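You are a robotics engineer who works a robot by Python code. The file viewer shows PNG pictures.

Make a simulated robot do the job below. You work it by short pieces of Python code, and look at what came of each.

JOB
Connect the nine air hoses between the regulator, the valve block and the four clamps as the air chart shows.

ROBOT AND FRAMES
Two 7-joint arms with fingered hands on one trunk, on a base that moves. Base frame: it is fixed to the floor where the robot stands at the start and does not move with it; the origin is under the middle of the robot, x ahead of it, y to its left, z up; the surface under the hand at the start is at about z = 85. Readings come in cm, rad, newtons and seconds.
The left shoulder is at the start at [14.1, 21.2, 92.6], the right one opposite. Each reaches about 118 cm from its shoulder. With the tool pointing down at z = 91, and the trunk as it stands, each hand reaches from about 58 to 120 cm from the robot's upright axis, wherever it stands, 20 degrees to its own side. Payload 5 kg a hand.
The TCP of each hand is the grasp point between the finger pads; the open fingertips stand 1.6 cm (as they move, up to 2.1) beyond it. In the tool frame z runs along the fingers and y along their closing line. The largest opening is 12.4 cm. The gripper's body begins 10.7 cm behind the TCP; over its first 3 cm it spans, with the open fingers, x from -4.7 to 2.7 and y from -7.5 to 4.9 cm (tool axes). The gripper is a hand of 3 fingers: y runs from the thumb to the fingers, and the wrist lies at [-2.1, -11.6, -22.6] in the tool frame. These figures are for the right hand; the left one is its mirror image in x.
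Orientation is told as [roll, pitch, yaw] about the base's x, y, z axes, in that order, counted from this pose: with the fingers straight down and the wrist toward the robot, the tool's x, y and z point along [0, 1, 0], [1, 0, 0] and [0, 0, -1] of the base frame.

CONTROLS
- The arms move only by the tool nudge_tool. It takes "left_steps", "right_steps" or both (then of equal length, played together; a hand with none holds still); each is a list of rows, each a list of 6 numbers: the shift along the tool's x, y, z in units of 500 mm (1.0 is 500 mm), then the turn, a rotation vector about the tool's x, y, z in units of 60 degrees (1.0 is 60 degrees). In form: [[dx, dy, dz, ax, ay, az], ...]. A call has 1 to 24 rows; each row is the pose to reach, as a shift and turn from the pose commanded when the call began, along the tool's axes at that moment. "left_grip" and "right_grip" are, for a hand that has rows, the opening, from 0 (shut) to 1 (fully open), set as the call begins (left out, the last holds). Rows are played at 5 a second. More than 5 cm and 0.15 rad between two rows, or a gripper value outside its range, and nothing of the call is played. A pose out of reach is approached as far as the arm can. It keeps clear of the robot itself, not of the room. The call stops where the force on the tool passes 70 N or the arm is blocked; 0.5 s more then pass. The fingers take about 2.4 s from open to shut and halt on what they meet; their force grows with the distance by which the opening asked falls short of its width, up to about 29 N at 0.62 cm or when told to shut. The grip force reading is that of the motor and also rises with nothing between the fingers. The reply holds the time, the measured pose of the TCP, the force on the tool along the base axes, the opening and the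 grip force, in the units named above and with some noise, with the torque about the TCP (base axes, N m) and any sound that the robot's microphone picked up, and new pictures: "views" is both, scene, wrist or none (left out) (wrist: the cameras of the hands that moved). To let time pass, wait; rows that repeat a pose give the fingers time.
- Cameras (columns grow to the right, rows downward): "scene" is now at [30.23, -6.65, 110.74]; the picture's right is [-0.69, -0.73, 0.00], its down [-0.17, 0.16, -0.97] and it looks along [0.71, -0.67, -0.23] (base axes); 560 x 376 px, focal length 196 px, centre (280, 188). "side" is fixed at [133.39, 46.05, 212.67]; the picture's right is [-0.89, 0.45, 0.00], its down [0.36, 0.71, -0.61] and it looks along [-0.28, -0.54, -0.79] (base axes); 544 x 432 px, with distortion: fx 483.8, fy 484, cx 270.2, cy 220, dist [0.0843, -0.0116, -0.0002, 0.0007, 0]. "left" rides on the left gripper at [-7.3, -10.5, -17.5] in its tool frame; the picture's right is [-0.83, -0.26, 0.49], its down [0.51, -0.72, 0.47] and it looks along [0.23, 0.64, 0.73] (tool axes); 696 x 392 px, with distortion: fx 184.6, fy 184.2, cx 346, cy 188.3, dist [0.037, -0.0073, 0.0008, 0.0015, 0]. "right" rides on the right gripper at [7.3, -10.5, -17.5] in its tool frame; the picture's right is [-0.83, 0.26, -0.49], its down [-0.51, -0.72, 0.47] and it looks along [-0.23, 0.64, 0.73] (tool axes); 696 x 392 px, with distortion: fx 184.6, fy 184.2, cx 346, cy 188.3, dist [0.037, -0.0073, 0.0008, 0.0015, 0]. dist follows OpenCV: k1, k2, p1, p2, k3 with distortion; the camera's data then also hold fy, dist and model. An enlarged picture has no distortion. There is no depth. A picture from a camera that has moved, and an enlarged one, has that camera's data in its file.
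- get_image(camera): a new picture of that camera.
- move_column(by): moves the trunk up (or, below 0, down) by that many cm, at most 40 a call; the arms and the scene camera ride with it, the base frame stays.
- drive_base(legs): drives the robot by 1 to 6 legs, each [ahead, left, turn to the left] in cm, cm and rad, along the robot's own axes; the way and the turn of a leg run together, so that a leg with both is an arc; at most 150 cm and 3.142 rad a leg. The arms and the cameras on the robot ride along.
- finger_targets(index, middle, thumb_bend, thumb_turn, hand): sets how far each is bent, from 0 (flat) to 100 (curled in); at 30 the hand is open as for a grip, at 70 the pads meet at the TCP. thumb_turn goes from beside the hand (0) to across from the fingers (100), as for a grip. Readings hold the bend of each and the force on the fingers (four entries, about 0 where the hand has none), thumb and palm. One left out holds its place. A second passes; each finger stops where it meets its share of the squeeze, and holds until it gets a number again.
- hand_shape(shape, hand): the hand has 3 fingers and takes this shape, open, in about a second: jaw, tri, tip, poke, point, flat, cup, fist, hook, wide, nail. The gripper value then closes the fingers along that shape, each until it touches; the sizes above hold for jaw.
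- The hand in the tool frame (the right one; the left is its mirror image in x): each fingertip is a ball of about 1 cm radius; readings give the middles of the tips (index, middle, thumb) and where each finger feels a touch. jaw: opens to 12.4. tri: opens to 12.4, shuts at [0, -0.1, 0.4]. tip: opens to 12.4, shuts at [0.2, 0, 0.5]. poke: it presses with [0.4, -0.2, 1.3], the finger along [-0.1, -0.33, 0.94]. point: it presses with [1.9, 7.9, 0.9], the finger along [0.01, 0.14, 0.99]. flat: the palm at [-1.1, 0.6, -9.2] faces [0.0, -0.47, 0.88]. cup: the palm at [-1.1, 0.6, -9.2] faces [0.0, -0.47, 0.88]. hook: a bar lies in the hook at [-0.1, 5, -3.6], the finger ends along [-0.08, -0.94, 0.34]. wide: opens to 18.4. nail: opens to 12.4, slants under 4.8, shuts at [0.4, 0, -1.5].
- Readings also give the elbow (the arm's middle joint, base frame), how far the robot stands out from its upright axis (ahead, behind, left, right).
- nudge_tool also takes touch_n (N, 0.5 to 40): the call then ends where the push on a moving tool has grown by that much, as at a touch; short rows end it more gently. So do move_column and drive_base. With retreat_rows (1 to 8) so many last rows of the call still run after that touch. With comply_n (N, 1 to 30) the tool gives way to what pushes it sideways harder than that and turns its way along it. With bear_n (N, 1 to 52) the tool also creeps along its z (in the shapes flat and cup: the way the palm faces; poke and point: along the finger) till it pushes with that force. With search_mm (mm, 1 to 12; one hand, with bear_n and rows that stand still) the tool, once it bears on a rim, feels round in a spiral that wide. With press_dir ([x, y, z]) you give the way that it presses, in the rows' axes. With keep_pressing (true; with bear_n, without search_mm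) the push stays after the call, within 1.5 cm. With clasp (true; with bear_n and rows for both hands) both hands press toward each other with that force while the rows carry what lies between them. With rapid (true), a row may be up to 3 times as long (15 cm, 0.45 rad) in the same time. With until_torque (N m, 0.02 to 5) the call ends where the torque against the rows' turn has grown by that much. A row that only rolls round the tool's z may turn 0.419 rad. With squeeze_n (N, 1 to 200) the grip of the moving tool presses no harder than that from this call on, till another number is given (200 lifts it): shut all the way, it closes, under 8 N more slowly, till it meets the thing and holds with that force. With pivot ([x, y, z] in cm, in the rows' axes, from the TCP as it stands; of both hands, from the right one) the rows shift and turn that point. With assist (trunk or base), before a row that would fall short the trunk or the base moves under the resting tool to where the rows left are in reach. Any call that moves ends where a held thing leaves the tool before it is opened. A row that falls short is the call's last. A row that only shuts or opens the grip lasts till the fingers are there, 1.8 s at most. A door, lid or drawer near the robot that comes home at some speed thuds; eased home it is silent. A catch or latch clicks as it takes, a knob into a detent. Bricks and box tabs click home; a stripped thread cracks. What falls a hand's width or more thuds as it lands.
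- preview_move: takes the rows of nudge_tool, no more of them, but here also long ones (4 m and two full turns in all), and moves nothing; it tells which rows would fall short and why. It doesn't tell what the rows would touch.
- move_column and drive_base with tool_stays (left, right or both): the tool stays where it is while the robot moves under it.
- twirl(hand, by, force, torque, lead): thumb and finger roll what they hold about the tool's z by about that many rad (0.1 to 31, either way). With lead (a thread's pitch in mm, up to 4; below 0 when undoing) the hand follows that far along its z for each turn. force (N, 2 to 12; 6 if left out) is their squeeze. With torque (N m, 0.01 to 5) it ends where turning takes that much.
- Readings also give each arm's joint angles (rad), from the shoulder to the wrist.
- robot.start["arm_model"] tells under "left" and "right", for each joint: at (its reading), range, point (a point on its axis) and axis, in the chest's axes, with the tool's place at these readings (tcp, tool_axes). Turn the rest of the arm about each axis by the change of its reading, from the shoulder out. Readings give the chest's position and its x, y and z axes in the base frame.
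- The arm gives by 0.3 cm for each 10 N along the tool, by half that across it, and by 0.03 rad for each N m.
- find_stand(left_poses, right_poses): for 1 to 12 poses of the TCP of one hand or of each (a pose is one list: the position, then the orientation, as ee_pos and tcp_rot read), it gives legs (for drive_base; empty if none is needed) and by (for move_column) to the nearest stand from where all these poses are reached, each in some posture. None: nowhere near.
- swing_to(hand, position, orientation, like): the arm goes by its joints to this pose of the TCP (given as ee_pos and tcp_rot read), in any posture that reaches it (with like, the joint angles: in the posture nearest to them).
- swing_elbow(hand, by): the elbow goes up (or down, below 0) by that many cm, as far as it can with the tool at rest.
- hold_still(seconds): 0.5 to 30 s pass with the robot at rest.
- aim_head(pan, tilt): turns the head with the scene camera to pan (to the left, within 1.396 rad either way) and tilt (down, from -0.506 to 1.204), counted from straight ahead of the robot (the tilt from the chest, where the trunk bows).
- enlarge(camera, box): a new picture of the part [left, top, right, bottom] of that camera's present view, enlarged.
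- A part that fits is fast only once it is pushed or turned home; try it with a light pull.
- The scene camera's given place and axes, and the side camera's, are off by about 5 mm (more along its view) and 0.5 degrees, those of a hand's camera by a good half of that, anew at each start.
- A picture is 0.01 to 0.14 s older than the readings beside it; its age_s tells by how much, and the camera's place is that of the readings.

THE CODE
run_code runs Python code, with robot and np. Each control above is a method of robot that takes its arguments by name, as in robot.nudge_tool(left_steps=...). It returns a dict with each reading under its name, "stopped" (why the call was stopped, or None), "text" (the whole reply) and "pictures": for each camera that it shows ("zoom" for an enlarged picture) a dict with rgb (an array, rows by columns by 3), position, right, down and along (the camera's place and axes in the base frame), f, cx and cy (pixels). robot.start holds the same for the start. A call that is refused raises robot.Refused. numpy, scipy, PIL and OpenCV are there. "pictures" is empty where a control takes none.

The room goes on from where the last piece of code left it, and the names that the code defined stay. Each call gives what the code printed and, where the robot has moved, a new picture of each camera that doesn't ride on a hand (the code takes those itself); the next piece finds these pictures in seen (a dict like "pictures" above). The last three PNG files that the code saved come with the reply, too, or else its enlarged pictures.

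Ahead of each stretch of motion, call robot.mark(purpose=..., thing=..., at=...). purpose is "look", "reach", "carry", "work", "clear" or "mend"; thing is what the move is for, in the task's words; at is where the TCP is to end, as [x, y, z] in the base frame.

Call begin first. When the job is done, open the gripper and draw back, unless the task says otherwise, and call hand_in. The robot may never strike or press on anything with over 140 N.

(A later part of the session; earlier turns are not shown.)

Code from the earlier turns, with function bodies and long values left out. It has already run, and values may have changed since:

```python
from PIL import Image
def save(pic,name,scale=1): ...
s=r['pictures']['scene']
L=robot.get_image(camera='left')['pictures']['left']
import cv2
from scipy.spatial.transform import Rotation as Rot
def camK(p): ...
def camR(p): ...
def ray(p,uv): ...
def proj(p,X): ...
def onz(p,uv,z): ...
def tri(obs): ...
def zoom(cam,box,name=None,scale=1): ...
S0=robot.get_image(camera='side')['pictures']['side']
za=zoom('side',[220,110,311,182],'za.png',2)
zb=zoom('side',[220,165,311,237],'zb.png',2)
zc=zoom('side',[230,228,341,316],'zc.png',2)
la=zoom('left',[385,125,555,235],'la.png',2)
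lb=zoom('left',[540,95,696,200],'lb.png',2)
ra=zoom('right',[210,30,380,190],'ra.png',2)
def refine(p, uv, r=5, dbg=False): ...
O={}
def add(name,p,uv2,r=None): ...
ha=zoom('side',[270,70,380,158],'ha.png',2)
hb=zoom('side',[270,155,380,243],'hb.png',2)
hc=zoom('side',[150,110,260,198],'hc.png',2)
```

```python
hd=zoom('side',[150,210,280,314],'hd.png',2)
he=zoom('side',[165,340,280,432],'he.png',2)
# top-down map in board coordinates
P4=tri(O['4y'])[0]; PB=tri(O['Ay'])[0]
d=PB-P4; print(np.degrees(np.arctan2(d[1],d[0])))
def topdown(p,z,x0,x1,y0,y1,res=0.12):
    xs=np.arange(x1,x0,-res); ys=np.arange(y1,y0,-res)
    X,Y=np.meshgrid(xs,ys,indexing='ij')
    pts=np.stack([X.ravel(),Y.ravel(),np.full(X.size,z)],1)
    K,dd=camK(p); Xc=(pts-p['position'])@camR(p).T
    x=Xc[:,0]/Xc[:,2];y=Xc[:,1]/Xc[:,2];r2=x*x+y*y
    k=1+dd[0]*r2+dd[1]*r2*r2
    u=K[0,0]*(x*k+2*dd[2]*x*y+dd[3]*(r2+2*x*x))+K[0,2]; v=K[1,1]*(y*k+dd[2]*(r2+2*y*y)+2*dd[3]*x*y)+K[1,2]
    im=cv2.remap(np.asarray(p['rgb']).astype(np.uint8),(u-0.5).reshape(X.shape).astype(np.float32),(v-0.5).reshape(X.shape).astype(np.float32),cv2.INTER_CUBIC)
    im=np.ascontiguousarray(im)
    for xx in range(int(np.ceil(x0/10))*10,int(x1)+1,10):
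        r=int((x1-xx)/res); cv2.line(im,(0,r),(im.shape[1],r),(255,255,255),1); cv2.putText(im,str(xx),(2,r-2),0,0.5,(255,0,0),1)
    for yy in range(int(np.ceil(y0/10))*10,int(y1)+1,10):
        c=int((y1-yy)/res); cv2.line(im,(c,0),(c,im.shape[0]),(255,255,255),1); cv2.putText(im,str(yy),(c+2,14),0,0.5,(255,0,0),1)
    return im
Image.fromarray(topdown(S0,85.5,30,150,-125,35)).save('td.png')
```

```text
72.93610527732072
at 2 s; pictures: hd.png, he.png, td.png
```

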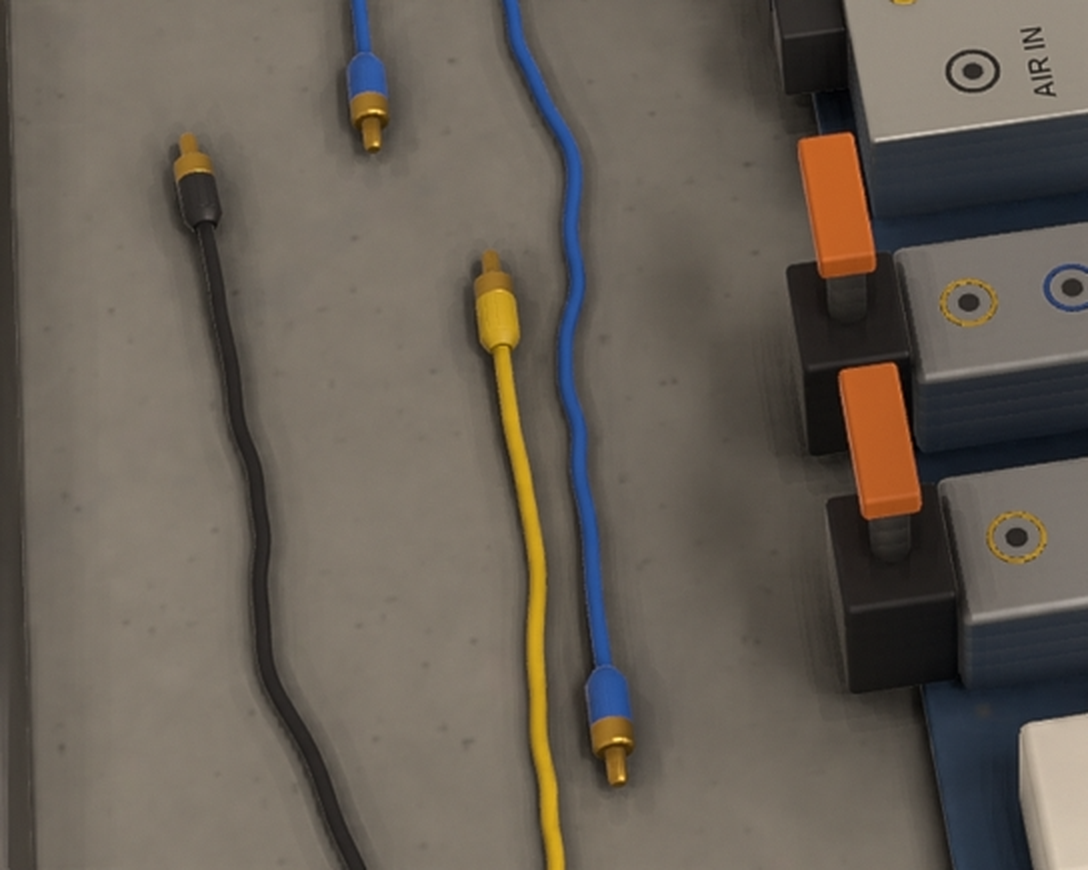

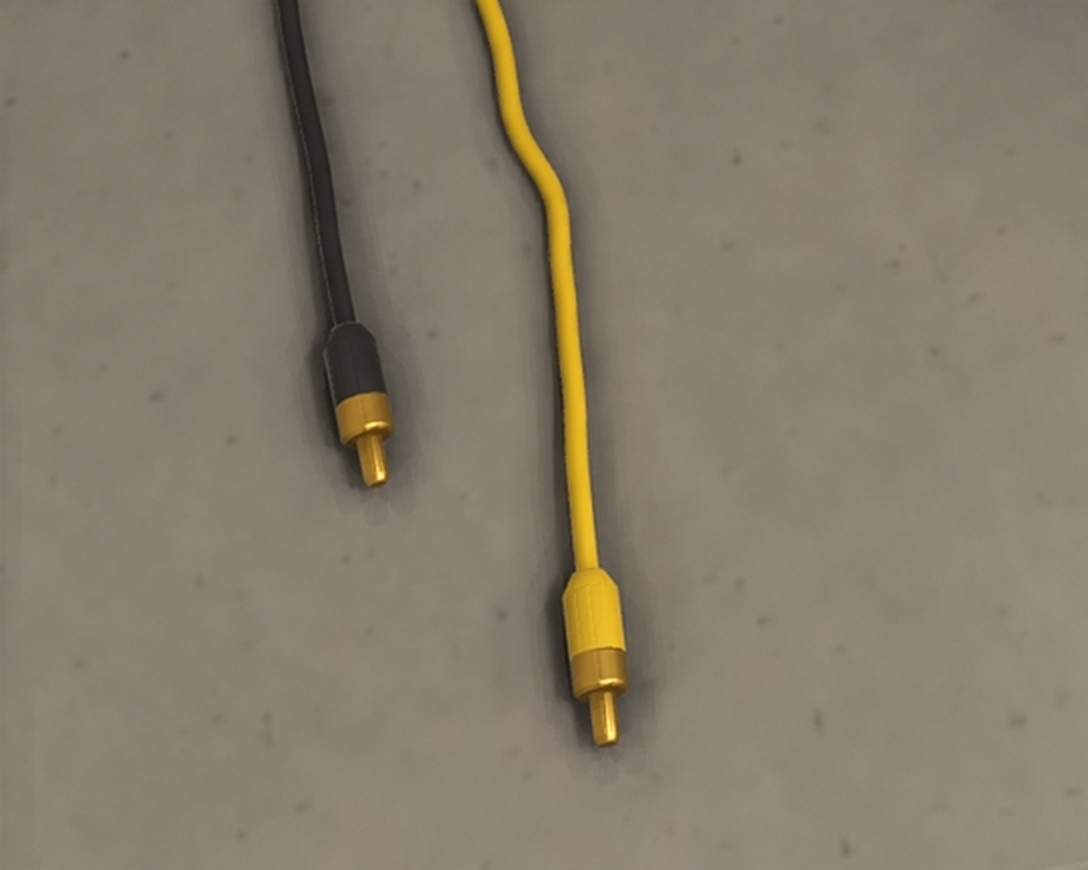

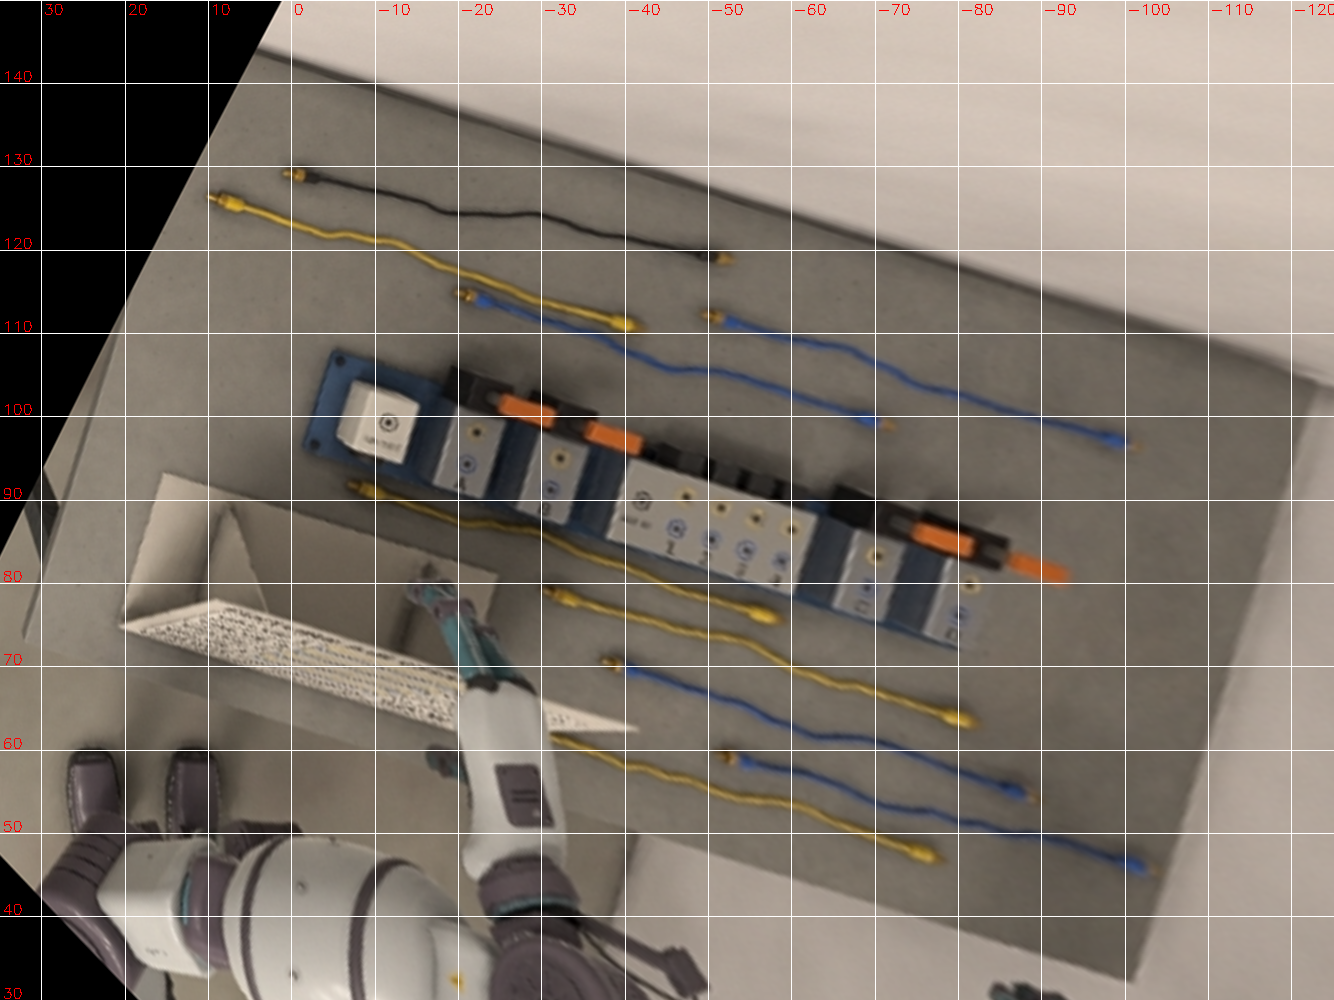

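```python
f1=zoom('side',[325,0,445,100],'f1.png',2)
f2=zoom('scene',[225,0,335,110],'f2.png',2)
f3=zoom('side',[300,140,480,390],'f3.png',2)
```

```text
at 2 s; pictures: f1.png, f2.png, f3.png
```

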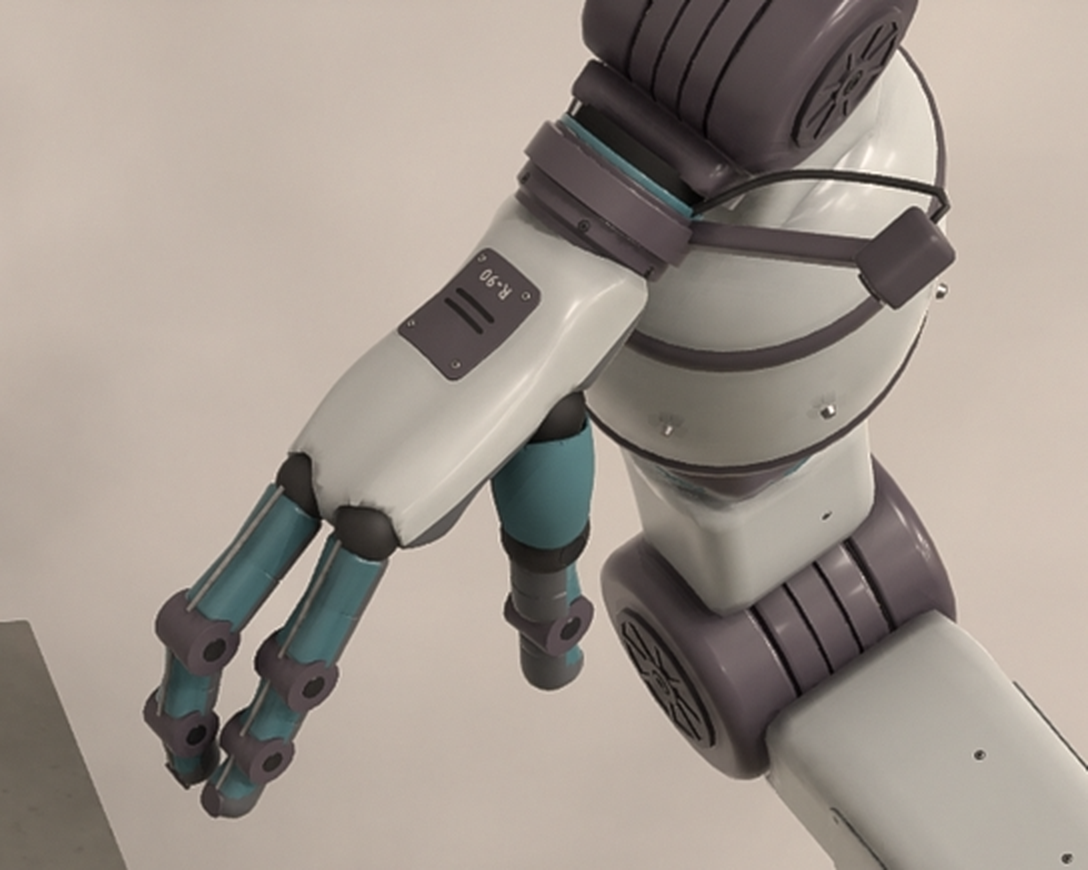

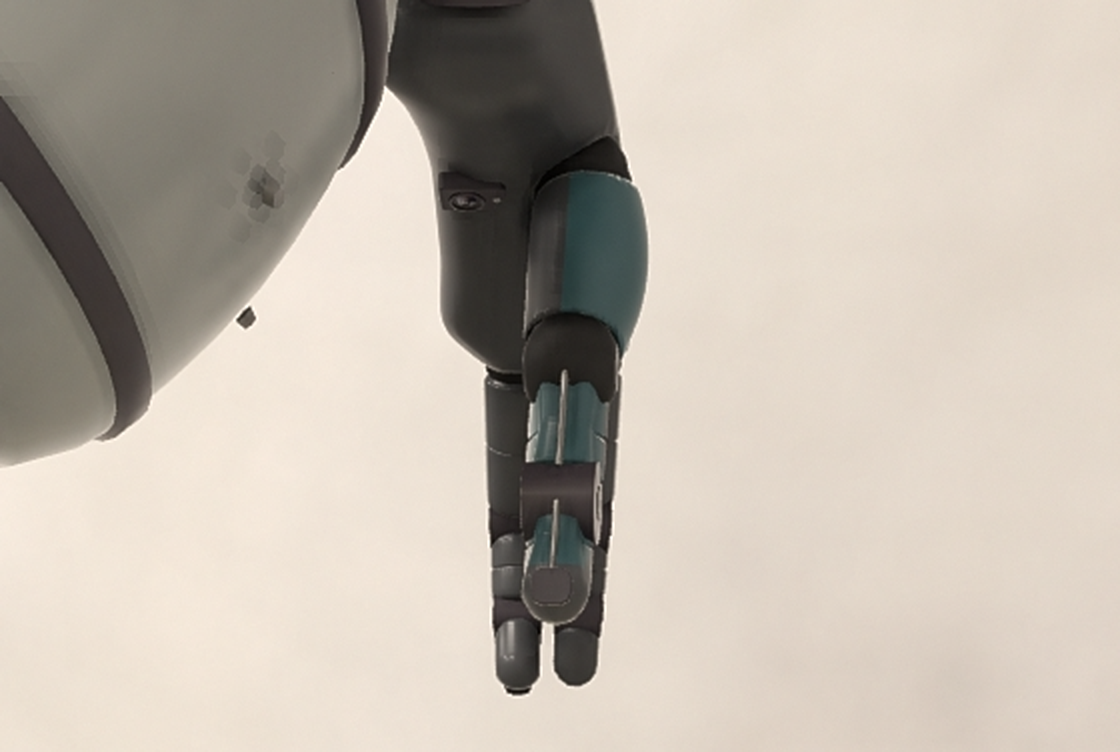

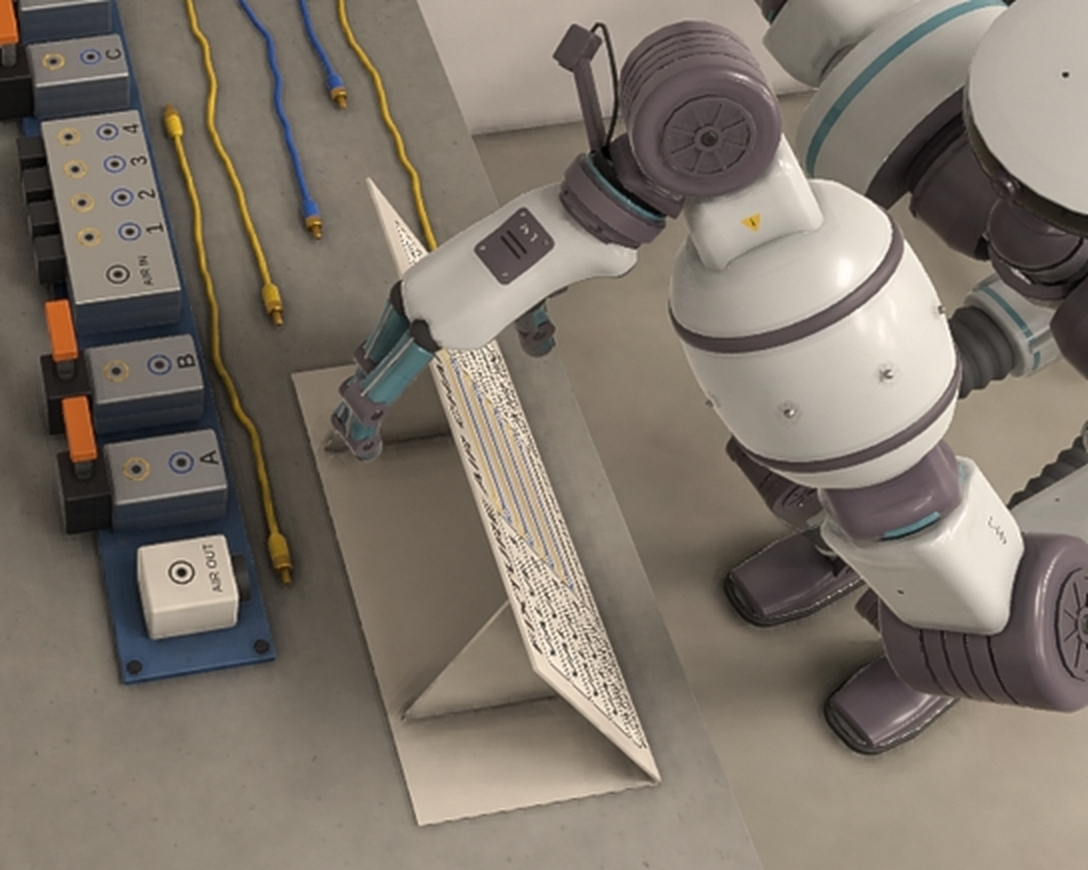

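```python
ang=np.radians(72.94-90)
A_=np.array([np.cos(ang),np.sin(ang),0]); B_=np.array([-np.sin(ang),np.cos(ang),0]); Z_=np.array([0,0,1.])
RB=np.stack([A_,B_,Z_],1)   # board->base
def toB(X): return np.array(X)@RB
def toW(X): return np.array(X)@RB.T
h=lambda uv:np.array(uv)/2
for n,o in O.items():
    X=tri(o)[0] if len(o)>1 else onz(*o[0],91)
    print(n,toB(X))
print('chart')
for n,obs in dict(TR=[(f3,h((370,179))),(s,h((769,243))),(L,h((1309,447)))],TL=[(f3,h((537,668))),(s,h((437,249))),(L,h((564,534)))],
   BL=[(f3,h((659,780))),(s,h((385,470)))],BR=[(s,h((759,533))),(ra,h((120,567)))],base_r=[(f3,h((292,374))),(ra,h((453,453)))]).items():
    X,e=tri(obs); print(n,toB(X),np.round(e,2))
print('base_l',toB(onz(f3,h((418,824)),85.3)))
print('gusset',toB(onz(f3,h((322,448)),85.3)),toB(onz(f3,h((403,720)),85.3)))
print('orange B')
for obs in ([(la,h((1033,33))),(ra,h((755,262)))],[(la,h((822,102))),(zc,h((178,135)))],[(la,h((486,208))),(zc,h((229,415)))],[(la,h((655,153))),(zc,h((203,260)))]):
    X,e=tri(obs); print(toB(X),np.round(e,2))
print('pin tips')
for obs in ([(ra,h((518,507))),(hb,h((420,766)))],[(ra,h((549,654))),(hb,h((530,522)))],[(ra,h((921,435))),(hd,h((374,148))),(lb,h((73,46)))],[(ra,h((846,398))),(hd,h((489,254)))],[(ra,h((967,423))),(hd,h((187,137)))],[(ra,h((508,13))),(he,h((376,482)))],[(la,h((383,218))),(hd,h((617,781)))]):
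    X,e=tri(obs); print(toB(X),np.round(e,2))
zt=85.9
HP={ # pin tip, front of body, rear of body
'Y1L':(zc,(827,772),(821,733),(793,636)),'Y1R':(zb,(726,62),(731,88),(753,170)),
'Y2L':(hb,(420,766),(413,730),(389,655)),'Y2R':(za,(728,127),(734,152),(754,219)),
'B1L':(hb,(530,522),(523,487),(501,420)),'B1R':(ha,(223,324),(228,342),(243,396)),
'B2L':(hb,(603,155),(594,123),(569,63)),'B2R':(ha,(239,73),(246,88),(265,135)),
'Y3L':(ra,(258,626),(279,648),(326,689)),'Y3R':(ha,(518,436),(524,454),(544,508)),
'B3L':(hd,(617,781),(614,746),(604,668)),'B3R':(hc,(559,571),(562,594),(571,659)),
'B4L':(hd,(374,148),(371,116),(364,54)),'B4R':(hc,(332,67),(334,85),(340,141)),
'Y4L':(he,(607,740),(603,692),(587,570)),'Y4R':(hd,(489,254),(492,279),(501,346)),
'KL':(he,(376,482),(369,436),(343,324)),'KR':(hd,(187,137),(191,159),(205,224))}
for n,(p,t,fr,re) in HP.items():
    T,F,E=[toB(onz(p,h(q),zt)) for q in (t,fr,re)]
    d=T-E; print(n,T,F,E,'len %.2f body %.2f'%(np.linalg.norm(d),np.linalg.norm(F-E)),'ang %.1f'%np.degrees(np.arctan2(d[1],d[0])))
```

```text
Dy [100.85 -48.35  91.  ]
Db [ 97.04 -48.37  91.  ]
Cy [100.87 -37.31  91.  ]
Cb [ 97.05 -37.32  91.  ]
4y [100.8  -26.72  91.05]
4b [ 96.97 -26.74  91.01]
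3y [100.77 -22.45  91.1 ]
3b [ 96.97 -22.47  91.08]
2y [100.78 -18.21  91.14]
2b [ 96.96 -18.22  91.08]
1y [100.8  -14.01  91.12]
1b [ 96.97 -13.98  91.13]
IN [98.87 -9.25 91.17]
By [100.79   1.18  91.21]
Bb [96.96  1.21 91.21]
Ay [100.8   11.19  91.27]
Ab [96.99 11.21 91.27]
OUT [98.9  21.19 91.32]
chart
TR [ 80.57   0.68 111.66] [0.36 0.54 0.19]
TL [ 80.63  42.17 111.24] [0.35 0.39 0.34]
BL [65.34 41.92 85.3 ] [0.2 0.2]
BR [65.32  0.72 85.47] [0.4 0.4]
base_r [84.4   0.15 85.17] [0.33 0.33]
base_l [84.72 41.9  85.3 ]
gusset [83.88  8.12 85.3 ] [83.61 33.67 85.3 ]
orange B
[104.71  -2.61  97.62] [0.25 0.25]
[106.27   1.82  96.09] [0.12 0.12]
[106.25  11.8   96.23] [0.09 0.09]
[106.2    6.55  96.35] [0.13 0.13]
pin tips
[84.45 -5.25 85.7 ] [0.28 0.28]
[ 78.39 -14.59  85.66] [0.37 0.37]
[121.95 -14.03  85.47] [0.03 0.09 0.08]
[117.86  -7.92  85.66] [0.27 0.27]
[128.94 -15.48  85.68] [0.27 0.27]
[123.33  39.08  85.77] [0.17 0.17]
[115.75  15.07  85.73] [0.08 0.08]
Y1L [90.05 20.62 85.9 ] [89.93 19.34 85.9 ] [90.03 16.01 85.9 ] len 4.62 body 3.33 ang 89.7
Y1R [ 89.6  -34.36  85.9 ] [ 89.65 -33.29  85.9 ] [ 89.62 -29.93  85.9 ] len 4.43 body 3.36 ang -90.3
Y2L [84.7  -5.32 85.9 ] [84.6  -6.78 85.9 ] [84.7  -9.95 85.9 ] len 4.64 body 3.17 ang 89.9
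Y2R [ 84.62 -60.35  85.9 ] [ 84.66 -59.12  85.9 ] [ 84.62 -55.84  85.9 ] len 4.52 body 3.28 ang -90.0
B1L [ 78.72 -14.68  85.9 ] [ 78.59 -16.22  85.9 ] [ 78.62 -19.27  85.9 ] len 4.59 body 3.05 ang 88.8
B1R [ 78.14 -69.61  85.9 ] [ 78.17 -68.47  85.9 ] [ 78.25 -65.09  85.9 ] len 4.52 body 3.38 ang -91.3
B2L [ 72.05 -30.84  85.9 ] [ 71.98 -32.44  85.9 ] [ 72.14 -35.55  85.9 ] len 4.71 body 3.11 ang 91.1
B2R [ 74.15 -85.77  85.9 ] [ 74.06 -84.7   85.9 ] [ 73.93 -81.41  85.9 ] len 4.37 body 3.30 ang -87.1
Y3L [67.38 -5.63 85.9 ] [67.3  -7.17 85.9 ] [ 67.42 -10.24  85.9 ] len 4.61 body 3.07 ang 90.5
Y3R [ 67.95 -60.82  85.9 ] [ 67.97 -59.73  85.9 ] [ 67.95 -56.48  85.9 ] len 4.34 body 3.25 ang -90.1
B3L [115.79  15.09  85.9 ] [115.73  13.71  85.9 ] [115.73  10.57  85.9 ] len 4.52 body 3.14 ang 89.2
B3R [115.64 -39.84  85.9 ] [115.64 -38.68  85.9 ] [115.62 -35.46  85.9 ] len 4.38 body 3.22 ang -89.8
B4L [121.94 -13.81  85.9 ] [121.93 -15.39  85.9 ] [121.96 -18.52  85.9 ] len 4.71 body 3.13 ang 90.3
B4R [121.93 -68.85  85.9 ] [121.93 -67.76  85.9 ] [121.91 -64.41  85.9 ] len 4.43 body 3.34 ang -89.7
Y4L [118.06  46.83  85.9 ] [118.02  45.59  85.9 ] [118.06  42.35  85.9 ] len 4.48 body 3.24 ang 89.9
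Y4R [118.02  -8.02  85.9 ] [118.02  -6.84  85.9 ] [117.98  -3.74  85.9 ] len 4.28 body 3.11 ang -89.5
KL [123.45  39.01  85.9 ] [123.52  37.72  85.9 ] [123.95  34.47  85.9 ] len 4.56 body 3.27 ang 96.3
KR [129.07 -15.6   85.9 ] [128.97 -14.51  85.9 ] [128.6 -11.3  85.9] len 4.33 body 3.23 ang -83.8
at 2 s; pictures: none, as the robot has not moved
```

```python
AM=robot.start['arm_model']
R0=np.array([[0,1,0],[1,0,0],[0,0,-1.]]).T
def rpy2R(r): return Rot.from_euler('xyz',r).as_matrix()@R0
def R2rpy(Rm): return Rot.from_matrix(Rm@R0.T).as_euler('xyz')
def rod(a,t):
    K=np.array([[0,-a[2],a[1]],[a[2],0,-a[0]],[-a[1],a[0],0]]); return np.eye(3)+np.sin(t)*K+(1-np.cos(t))*K@K
MOD={}
for hd_ in ('left','right'):
    m=AM[hd_]; ax=np.array(m['axis']); ax/=np.linalg.norm(ax,axis=1)[:,None]
    MOD[hd_]=dict(at=np.array(m['at']),pt=np.array(m['point']),ax=ax,tcp=np.array(m['tcp']),R=np.array(m['tool_axes']).T,rng=np.array(m['range']))
def fk(hand,q,chest):
    m=MOD[hand]; Rc,pc=chest
    Rm=Rc.copy(); t=pc.copy(); pts=[];axs=[]
    for i in range(7):
        pts.append(Rm@m['pt'][i]+t); axs.append(Rm@m['ax'][i])
        Ri=rod(m['ax'][i],q[i]-m['at'][i]); t=t+Rm@(m['pt'][i]-Ri@m['pt'][i]); Rm=Rm@Ri
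    return Rm@m['tcp']+t,Rm@m['R'],np.array(pts),np.array(axs)
def chest_of(r): return np.array(r['chest axes']).T,np.array(r['chest position'])
ST=dict(robot.start)
def upd(r):
    for k,v in r.items():
        if k not in('pictures',): ST[k]=v
    return r
def brief(r=None):
    r=r or ST
    print('t',r.get('time'),'stopped',r.get('stopped'),'base',ST['robot x, y, heading'],'chest',ST['chest position'],'bow %.1f'%np.degrees(np.arccos(ST['chest axes'][2][2])))
    for hd_ in('left','right'):
        print(' ',hd_,'tcpB',toB(ST[hd_+'_ee_pos']),'F',ST[hd_+'_wrist_force'],'gap',ST[hd_+'_finger_gap'],'grip',ST[hd_+'_grip_force'],'elbowB',toB(ST[hd_+'_elbow']),'q',np.array(ST[hd_+'_joint angles']))
for hd_ in('left','right'):
    p,Rm,pts,axs=fk(hd_,ST[hd_+'_joint angles'],chest_of(ST)); print(p,R2rpy(Rm)); print(pts)
robot.mark(purpose='reach',thing='air hoses (stand up to reach over the chart)',at=ST['left_ee_pos'])
r=upd(robot.move_column(by=40,tool_stays='both')); print(r['text'])
```

```text
[ 85.87  -0.38 119.27] [ 0. -0.  0.]
[[ 14.08  12.76  92.61]
 [ 14.08  21.14  92.61]
 [ 27.56  23.71  96.78]
 [ 58.78  27.09 108.97]
 [ 65.94  20.04 119.53]
 [ 74.28   1.72 141.82]
 [ 77.59   1.73 137.43]]
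[ 47.24 -54.28 116.11] [0. 0. 0.]
[[ 14.08 -12.83  92.61]
 [ 14.08 -21.2   92.61]
 [ 13.85 -35.46  94.29]
 [ 15.03 -68.37 101.34]
 [ 21.9  -66.83 114.11]
 [ 35.7  -56.44 138.67]
 [ 39.01 -56.44 134.27]]
time: 8.2
left_ee_pos: [85.98, -0.38, 119.04]
left_tcp_rot: [0.001, 0.002, -0.001]
left_wrist_force: [0.3, 0.2, 0.5]
left_torque: [0.01, -0.01, -0.02]
left_finger_gap: 12.37
left_grip_force: 0.2
left_shape: jaw
left_bend: [30.0, 30.0, 30.0, 97.0]
left_finger forces: [0.0, 0.1, 0.0, 0.1, 0.1, 0.0]
left_fingertips: [[-0.88, 7.09, 0.42], [1.62, 7.17, 0.44], [-0.07, -7.27, 0.18]]
left_joint angles: [1.658, 0.36, -1.11, 1.443, 0.803, -1.55, 0.908]
left_elbow: [49.29, 34.99, 127.13]
right_ee_pos: [47.36, -54.31, 115.95]
right_tcp_rot: [-0.001, 0.003, 0.0]
right_wrist_force: [0.7, 0.1, 1.2]
right_torque: [0.0, -0.01, 0.02]
right_finger_gap: 12.38
right_grip_force: 0.1
right_shape: jaw
right_bend: [30.0, 30.0, 30.0, 97.0]
right_finger forces: [0.0, 0.0, 0.0, 0.0, 0.0, 0.0]
right_fingertips: [[0.92, 7.08, 0.47], [-1.61, 7.18, 0.52], [0.0, -7.25, 0.16]]
right_joint angles: [0.309, 0.86, 0.67, 2.208, 1.066, -1.843, 0.133]
right_elbow: [7.5, -59.09, 104.44]
trunk travel left (down, up): [-52.5, 3.8]
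robot x, y, heading: [0.17, -0.4, -0.001]
stands out: [95.6, 26.0, 44.3, 67.7]
chest position: [1.76, -0.04, 134.51]
chest axes: [[0.9628, 0.0, -0.2702], [0.0, 1.0, 0.0001], [0.2702, -0.0001, 0.9628]]
head pan, tilt: [0.0, 0.3]
at 8 s; pictures: scene, side
```

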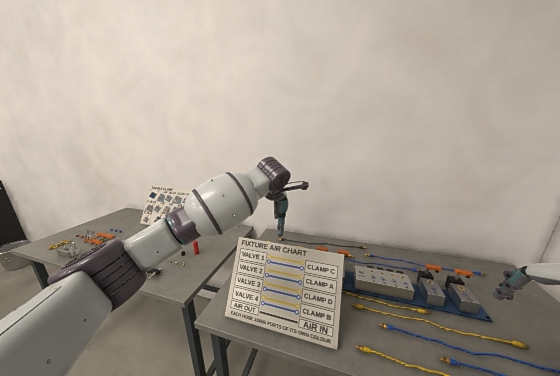

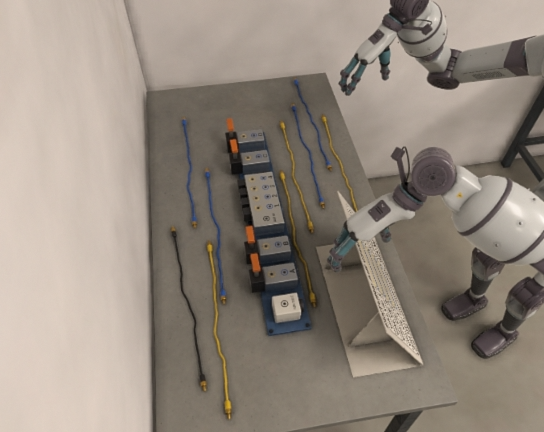

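```python
def hand_spheres(hand,p,Rm,gap=3.0):
    sx=1 if hand=='right' else -1
    g=gap/2+1
    loc=[([0,g,0.4],1.05),([0,-g,0.4],1.05),([0.4,g+1.3,-1.5],1.3),([0,-g-1.5,-2],1.4),([0.6,g+2.8,-4],1.4),([0,-g-2.6,-5],1.6),
         ([-1.8,g+2.8,-4],1.4),([-0.5,4.2,-7.5],2.0),([-0.7,3,-10.5],3.0),([0,-5.2,-9],2.4),([-1,-1,-12.5],3.6),([-1,-4.5,-13.5],3.8),([-2.1,-7.2,-16.8],4.6),
         ([7.8,-11.2,-18.4],2.4),([3.5,-9.5,-17.5],1.2)]
    return [(p+Rm@np.array([sx*c[0],c[1],c[2]]),r) for c,r in loc]
def arm_spheres(hand,q,chest,gap=3.0):
    p,Rm,pts,axs=fk(hand,q,chest)
    sh,el,wr=pts[1],pts[3],pts[5]
    sp=hand_spheres(hand,p,Rm,gap)
    sp+=[(wr+axs[5]*2,5.5),(wr-axs[5]*2,5.5)]
    u=-axs[4] if (wr-el)@axs[4]<0 else axs[4]
    sp+=[(wr-u*8,5.0),(wr-u*17.5,9.0),(wr-u*22,9.0),(wr-u*33,6.5),(el+axs[3]*2.5,7.5),(el-axs[3]*2.5,7.5),(0.3*sh+0.7*el,7),(0.6*sh+0.4*el,7.5)]
    return sp
def overlay(p,sps,scale=2):
    im=np.ascontiguousarray(np.array(Image.fromarray(np.asarray(p['rgb']).astype(np.uint8)).resize((p['rgb'].shape[1]*scale,p['rgb'].shape[0]*scale),Image.LANCZOS)))
    for c,r in sps:
        d=(c-p['position'])@p['along']
        if d<10: continue
        uv=proj(p,c)[0]*scale; cv2.circle(im,(int(uv[0]),int(uv[1])),int(r*p['f']/d*scale),(255,0,0),1)
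    return Image.fromarray(im)
st0=robot.start
overlay(S0,arm_spheres('left',st0['left_joint angles'],chest_of(st0),12.4)+arm_spheres('right',st0['right_joint angles'],chest_of(st0),12.4)).save('o1.png')
sp=arm_spheres('left',ST['left_joint angles'],chest_of(ST),12.4)+arm_spheres('right',ST['right_joint angles'],chest_of(ST),12.4)
overlay(seen['side'],sp).save('o2.png'); overlay(seen['scene'],sp).save('o3.png')
print({k:v for k,v in seen['scene'].items() if k!='rgb'})
pv=robot.preview_move(right_steps=[[0,0.2,0.2,0,0.5,0]]); print(pv.keys()); print(pv['text'])
```

```text
{'position': array([ 17.54,  -0.02, 154.82]), 'right': array([-0., -1., -0.]), 'down': array([-0.3 ,  0.  , -0.96]), 'along': array([ 0.96, -0.  , -0.3 ]), 'f': 195.6, 'cx': 280.0, 'cy': 188.0, 'age_s': 0.045}
dict_keys(['stopped', 'text', 'every row is in reach', 'right fingertips at the last pose, as now bent (base frame)', 'pictures'])
every row is in reach
right fingertips at the last pose, as now bent (base frame): [[64.4, -53.3, 106.2], [64.5, -55.4, 104.9], [50.1, -54.1, 105.9]]
at 8 s; pictures: scene, side, o1.png, o2.png, o3.png
```

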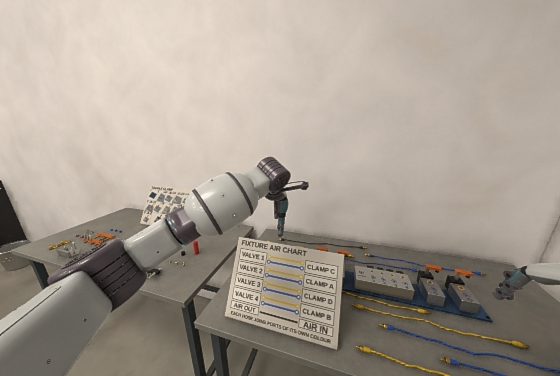

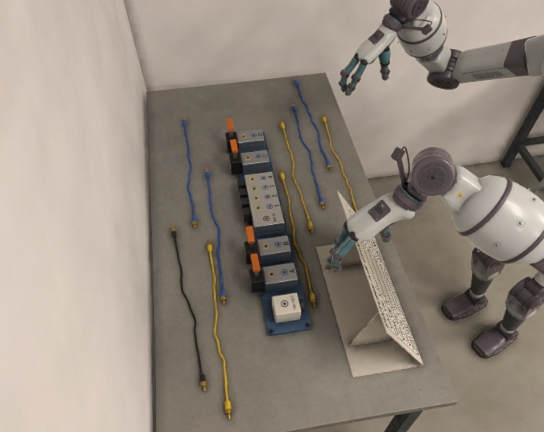

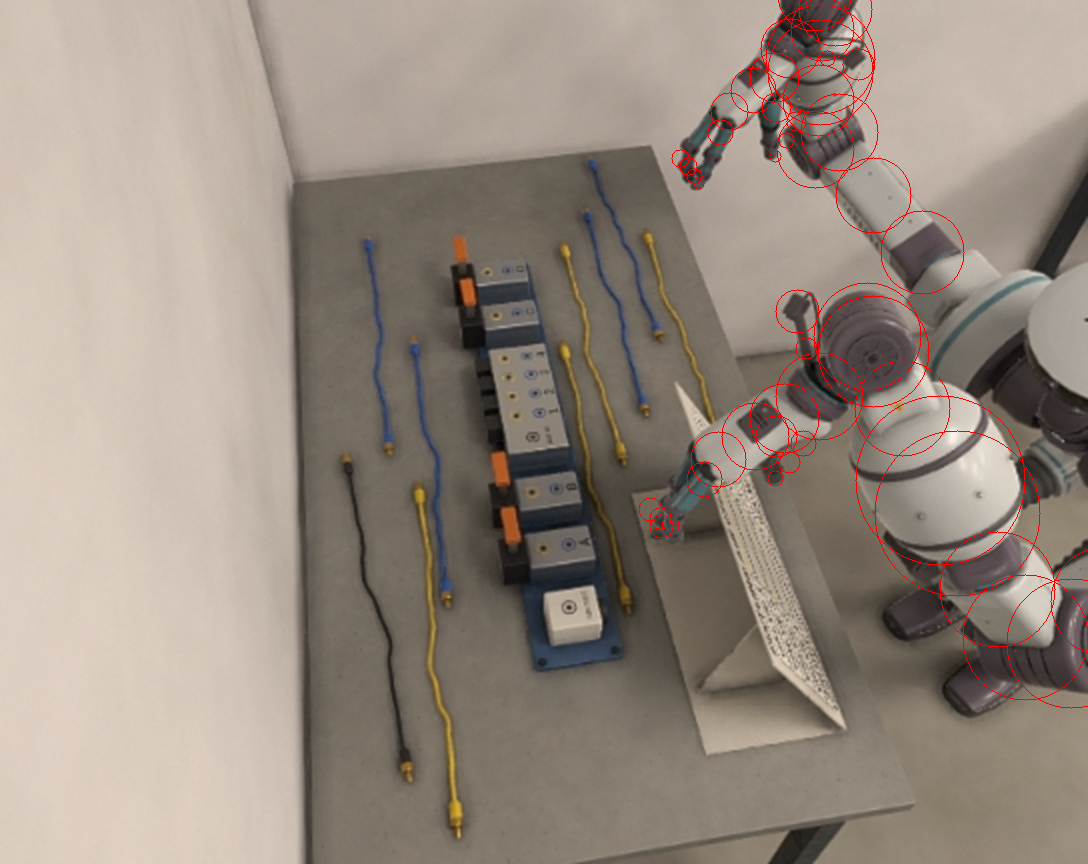

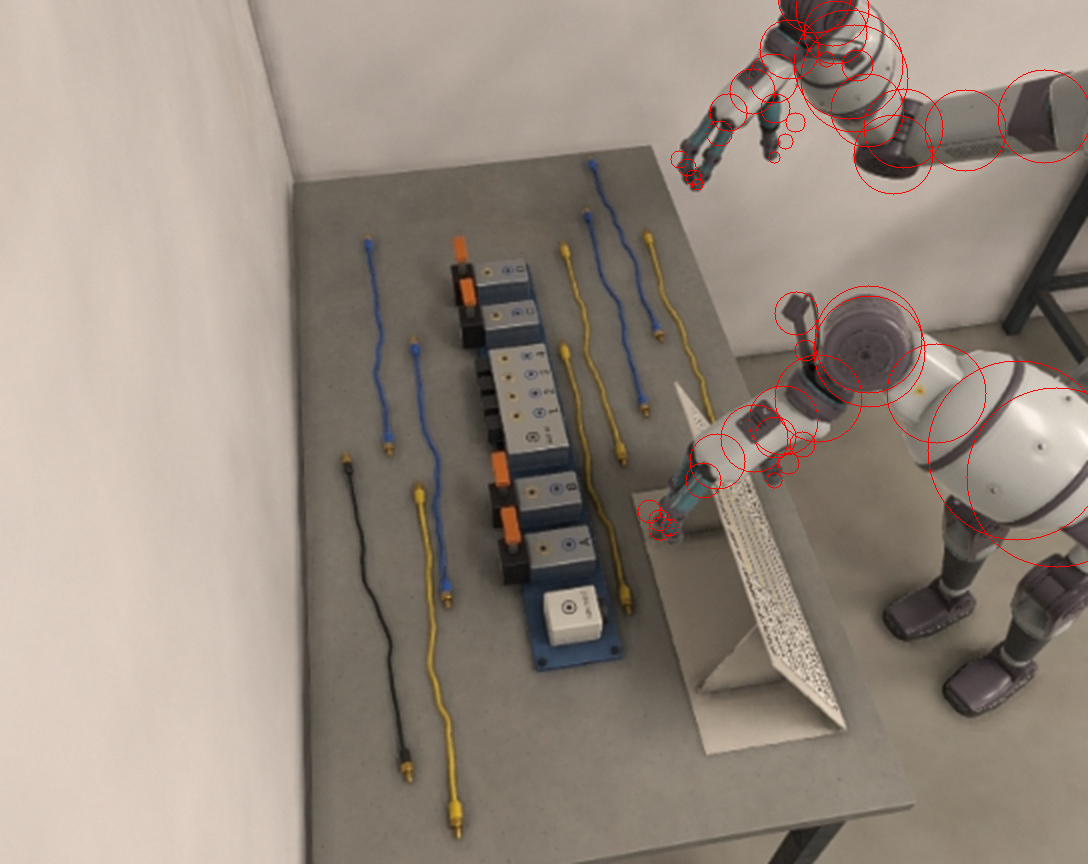

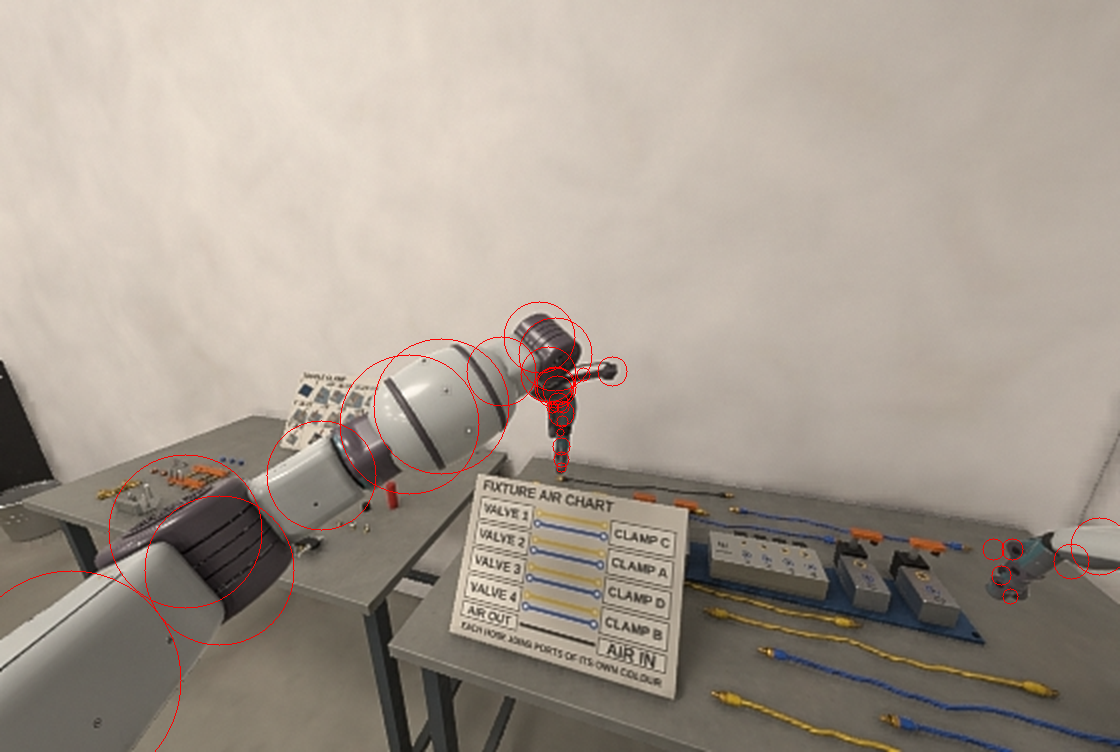

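```python
print('right wall',toB(onz(seen['side'],h((740,357)),0)),toB(onz(seen['side'],h((1000,322)),0)))
print('table corners',[toB(onz(S0,h(u),85)) for u in ((652,146),(295,184),(914,804),(305,860))])
robot.mark(purpose='reach',thing='air hose plugs (pinch shape)',at=ST['right_ee_pos'])
r=upd(robot.hand_shape(shape='tip',hand='right')); print(r['text'])
f1=zoom('side',[325,0,445,100],'f1.png',2)
R=robot.get_image(camera='right')['pictures']['right']; save(R,'r.png',2)
```

```text
right wall [ 22.53 -97.86   0.  ] [-57.2  -97.71   0.  ]
table corners [array([ 59.87, -87.45,  85.  ]), array([135.46, -87.49,  85.  ]), array([60.5 , 52.11, 85.  ]), array([136.89,  45.79,  85.  ])]
time: 9.1
left_ee_pos: [85.96, -0.28, 119.29]
left_tcp_rot: [0.001, 0.0, -0.001]
left_wrist_force: [0.1, -0.7, -0.7]
left_torque: [-0.01, 0.02, 0.03]
left_finger_gap: 12.37
left_grip_force: 0.1
left_shape: jaw
left_bend: [30.0, 30.0, 30.0, 97.0]
left_finger forces: [0.1, 0.1, 0.1, 0.1, 0.0, 0.0]
left_fingertips: [[-0.88, 7.09, 0.42], [1.62, 7.17, 0.44], [-0.07, -7.27, 0.18]]
left_joint angles: [1.658, 0.36, -1.11, 1.443, 0.803, -1.55, 0.908]
left_elbow: [49.02, 35.23, 126.94]
right_ee_pos: [47.28, -54.3, 116.21]
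right_tcp_rot: [-0.001, 0.001, 0.0]
right_wrist_force: [0.1, -0.5, 0.6]
right_torque: [0.05, -0.03, -0.03]
right_finger_gap: 11.62
right_grip_force: 0.0
right_shape: tip
right_bend: [31.0, 92.0, 30.0, 97.0]
right_finger forces: [0.1, 0.0, 0.0, 0.0, 0.0, 0.1]
right_fingertips: [[-0.02, 7.1, 0.36], [-1.23, -0.38, -5.49], [0.0, -7.25, 0.16]]
right_joint angles: [0.309, 0.862, 0.67, 2.21, 1.066, -1.843, 0.133]
right_elbow: [7.5, -59.09, 104.44]
trunk travel left (down, up): [-52.5, 3.8]
robot x, y, heading: [0.17, -0.4, -0.001]
stands out: [95.5, 26.0, 44.3, 67.7]
chest position: [1.71, -0.03, 134.51]
chest axes: [[0.9629, 0.0, -0.2699], [0.0, 1.0, 0.0], [0.2699, 0.0, 0.9629]]
head pan, tilt: [0.0, 0.3]
at 10 s; pictures: scene, side, f1.png, r.png
```

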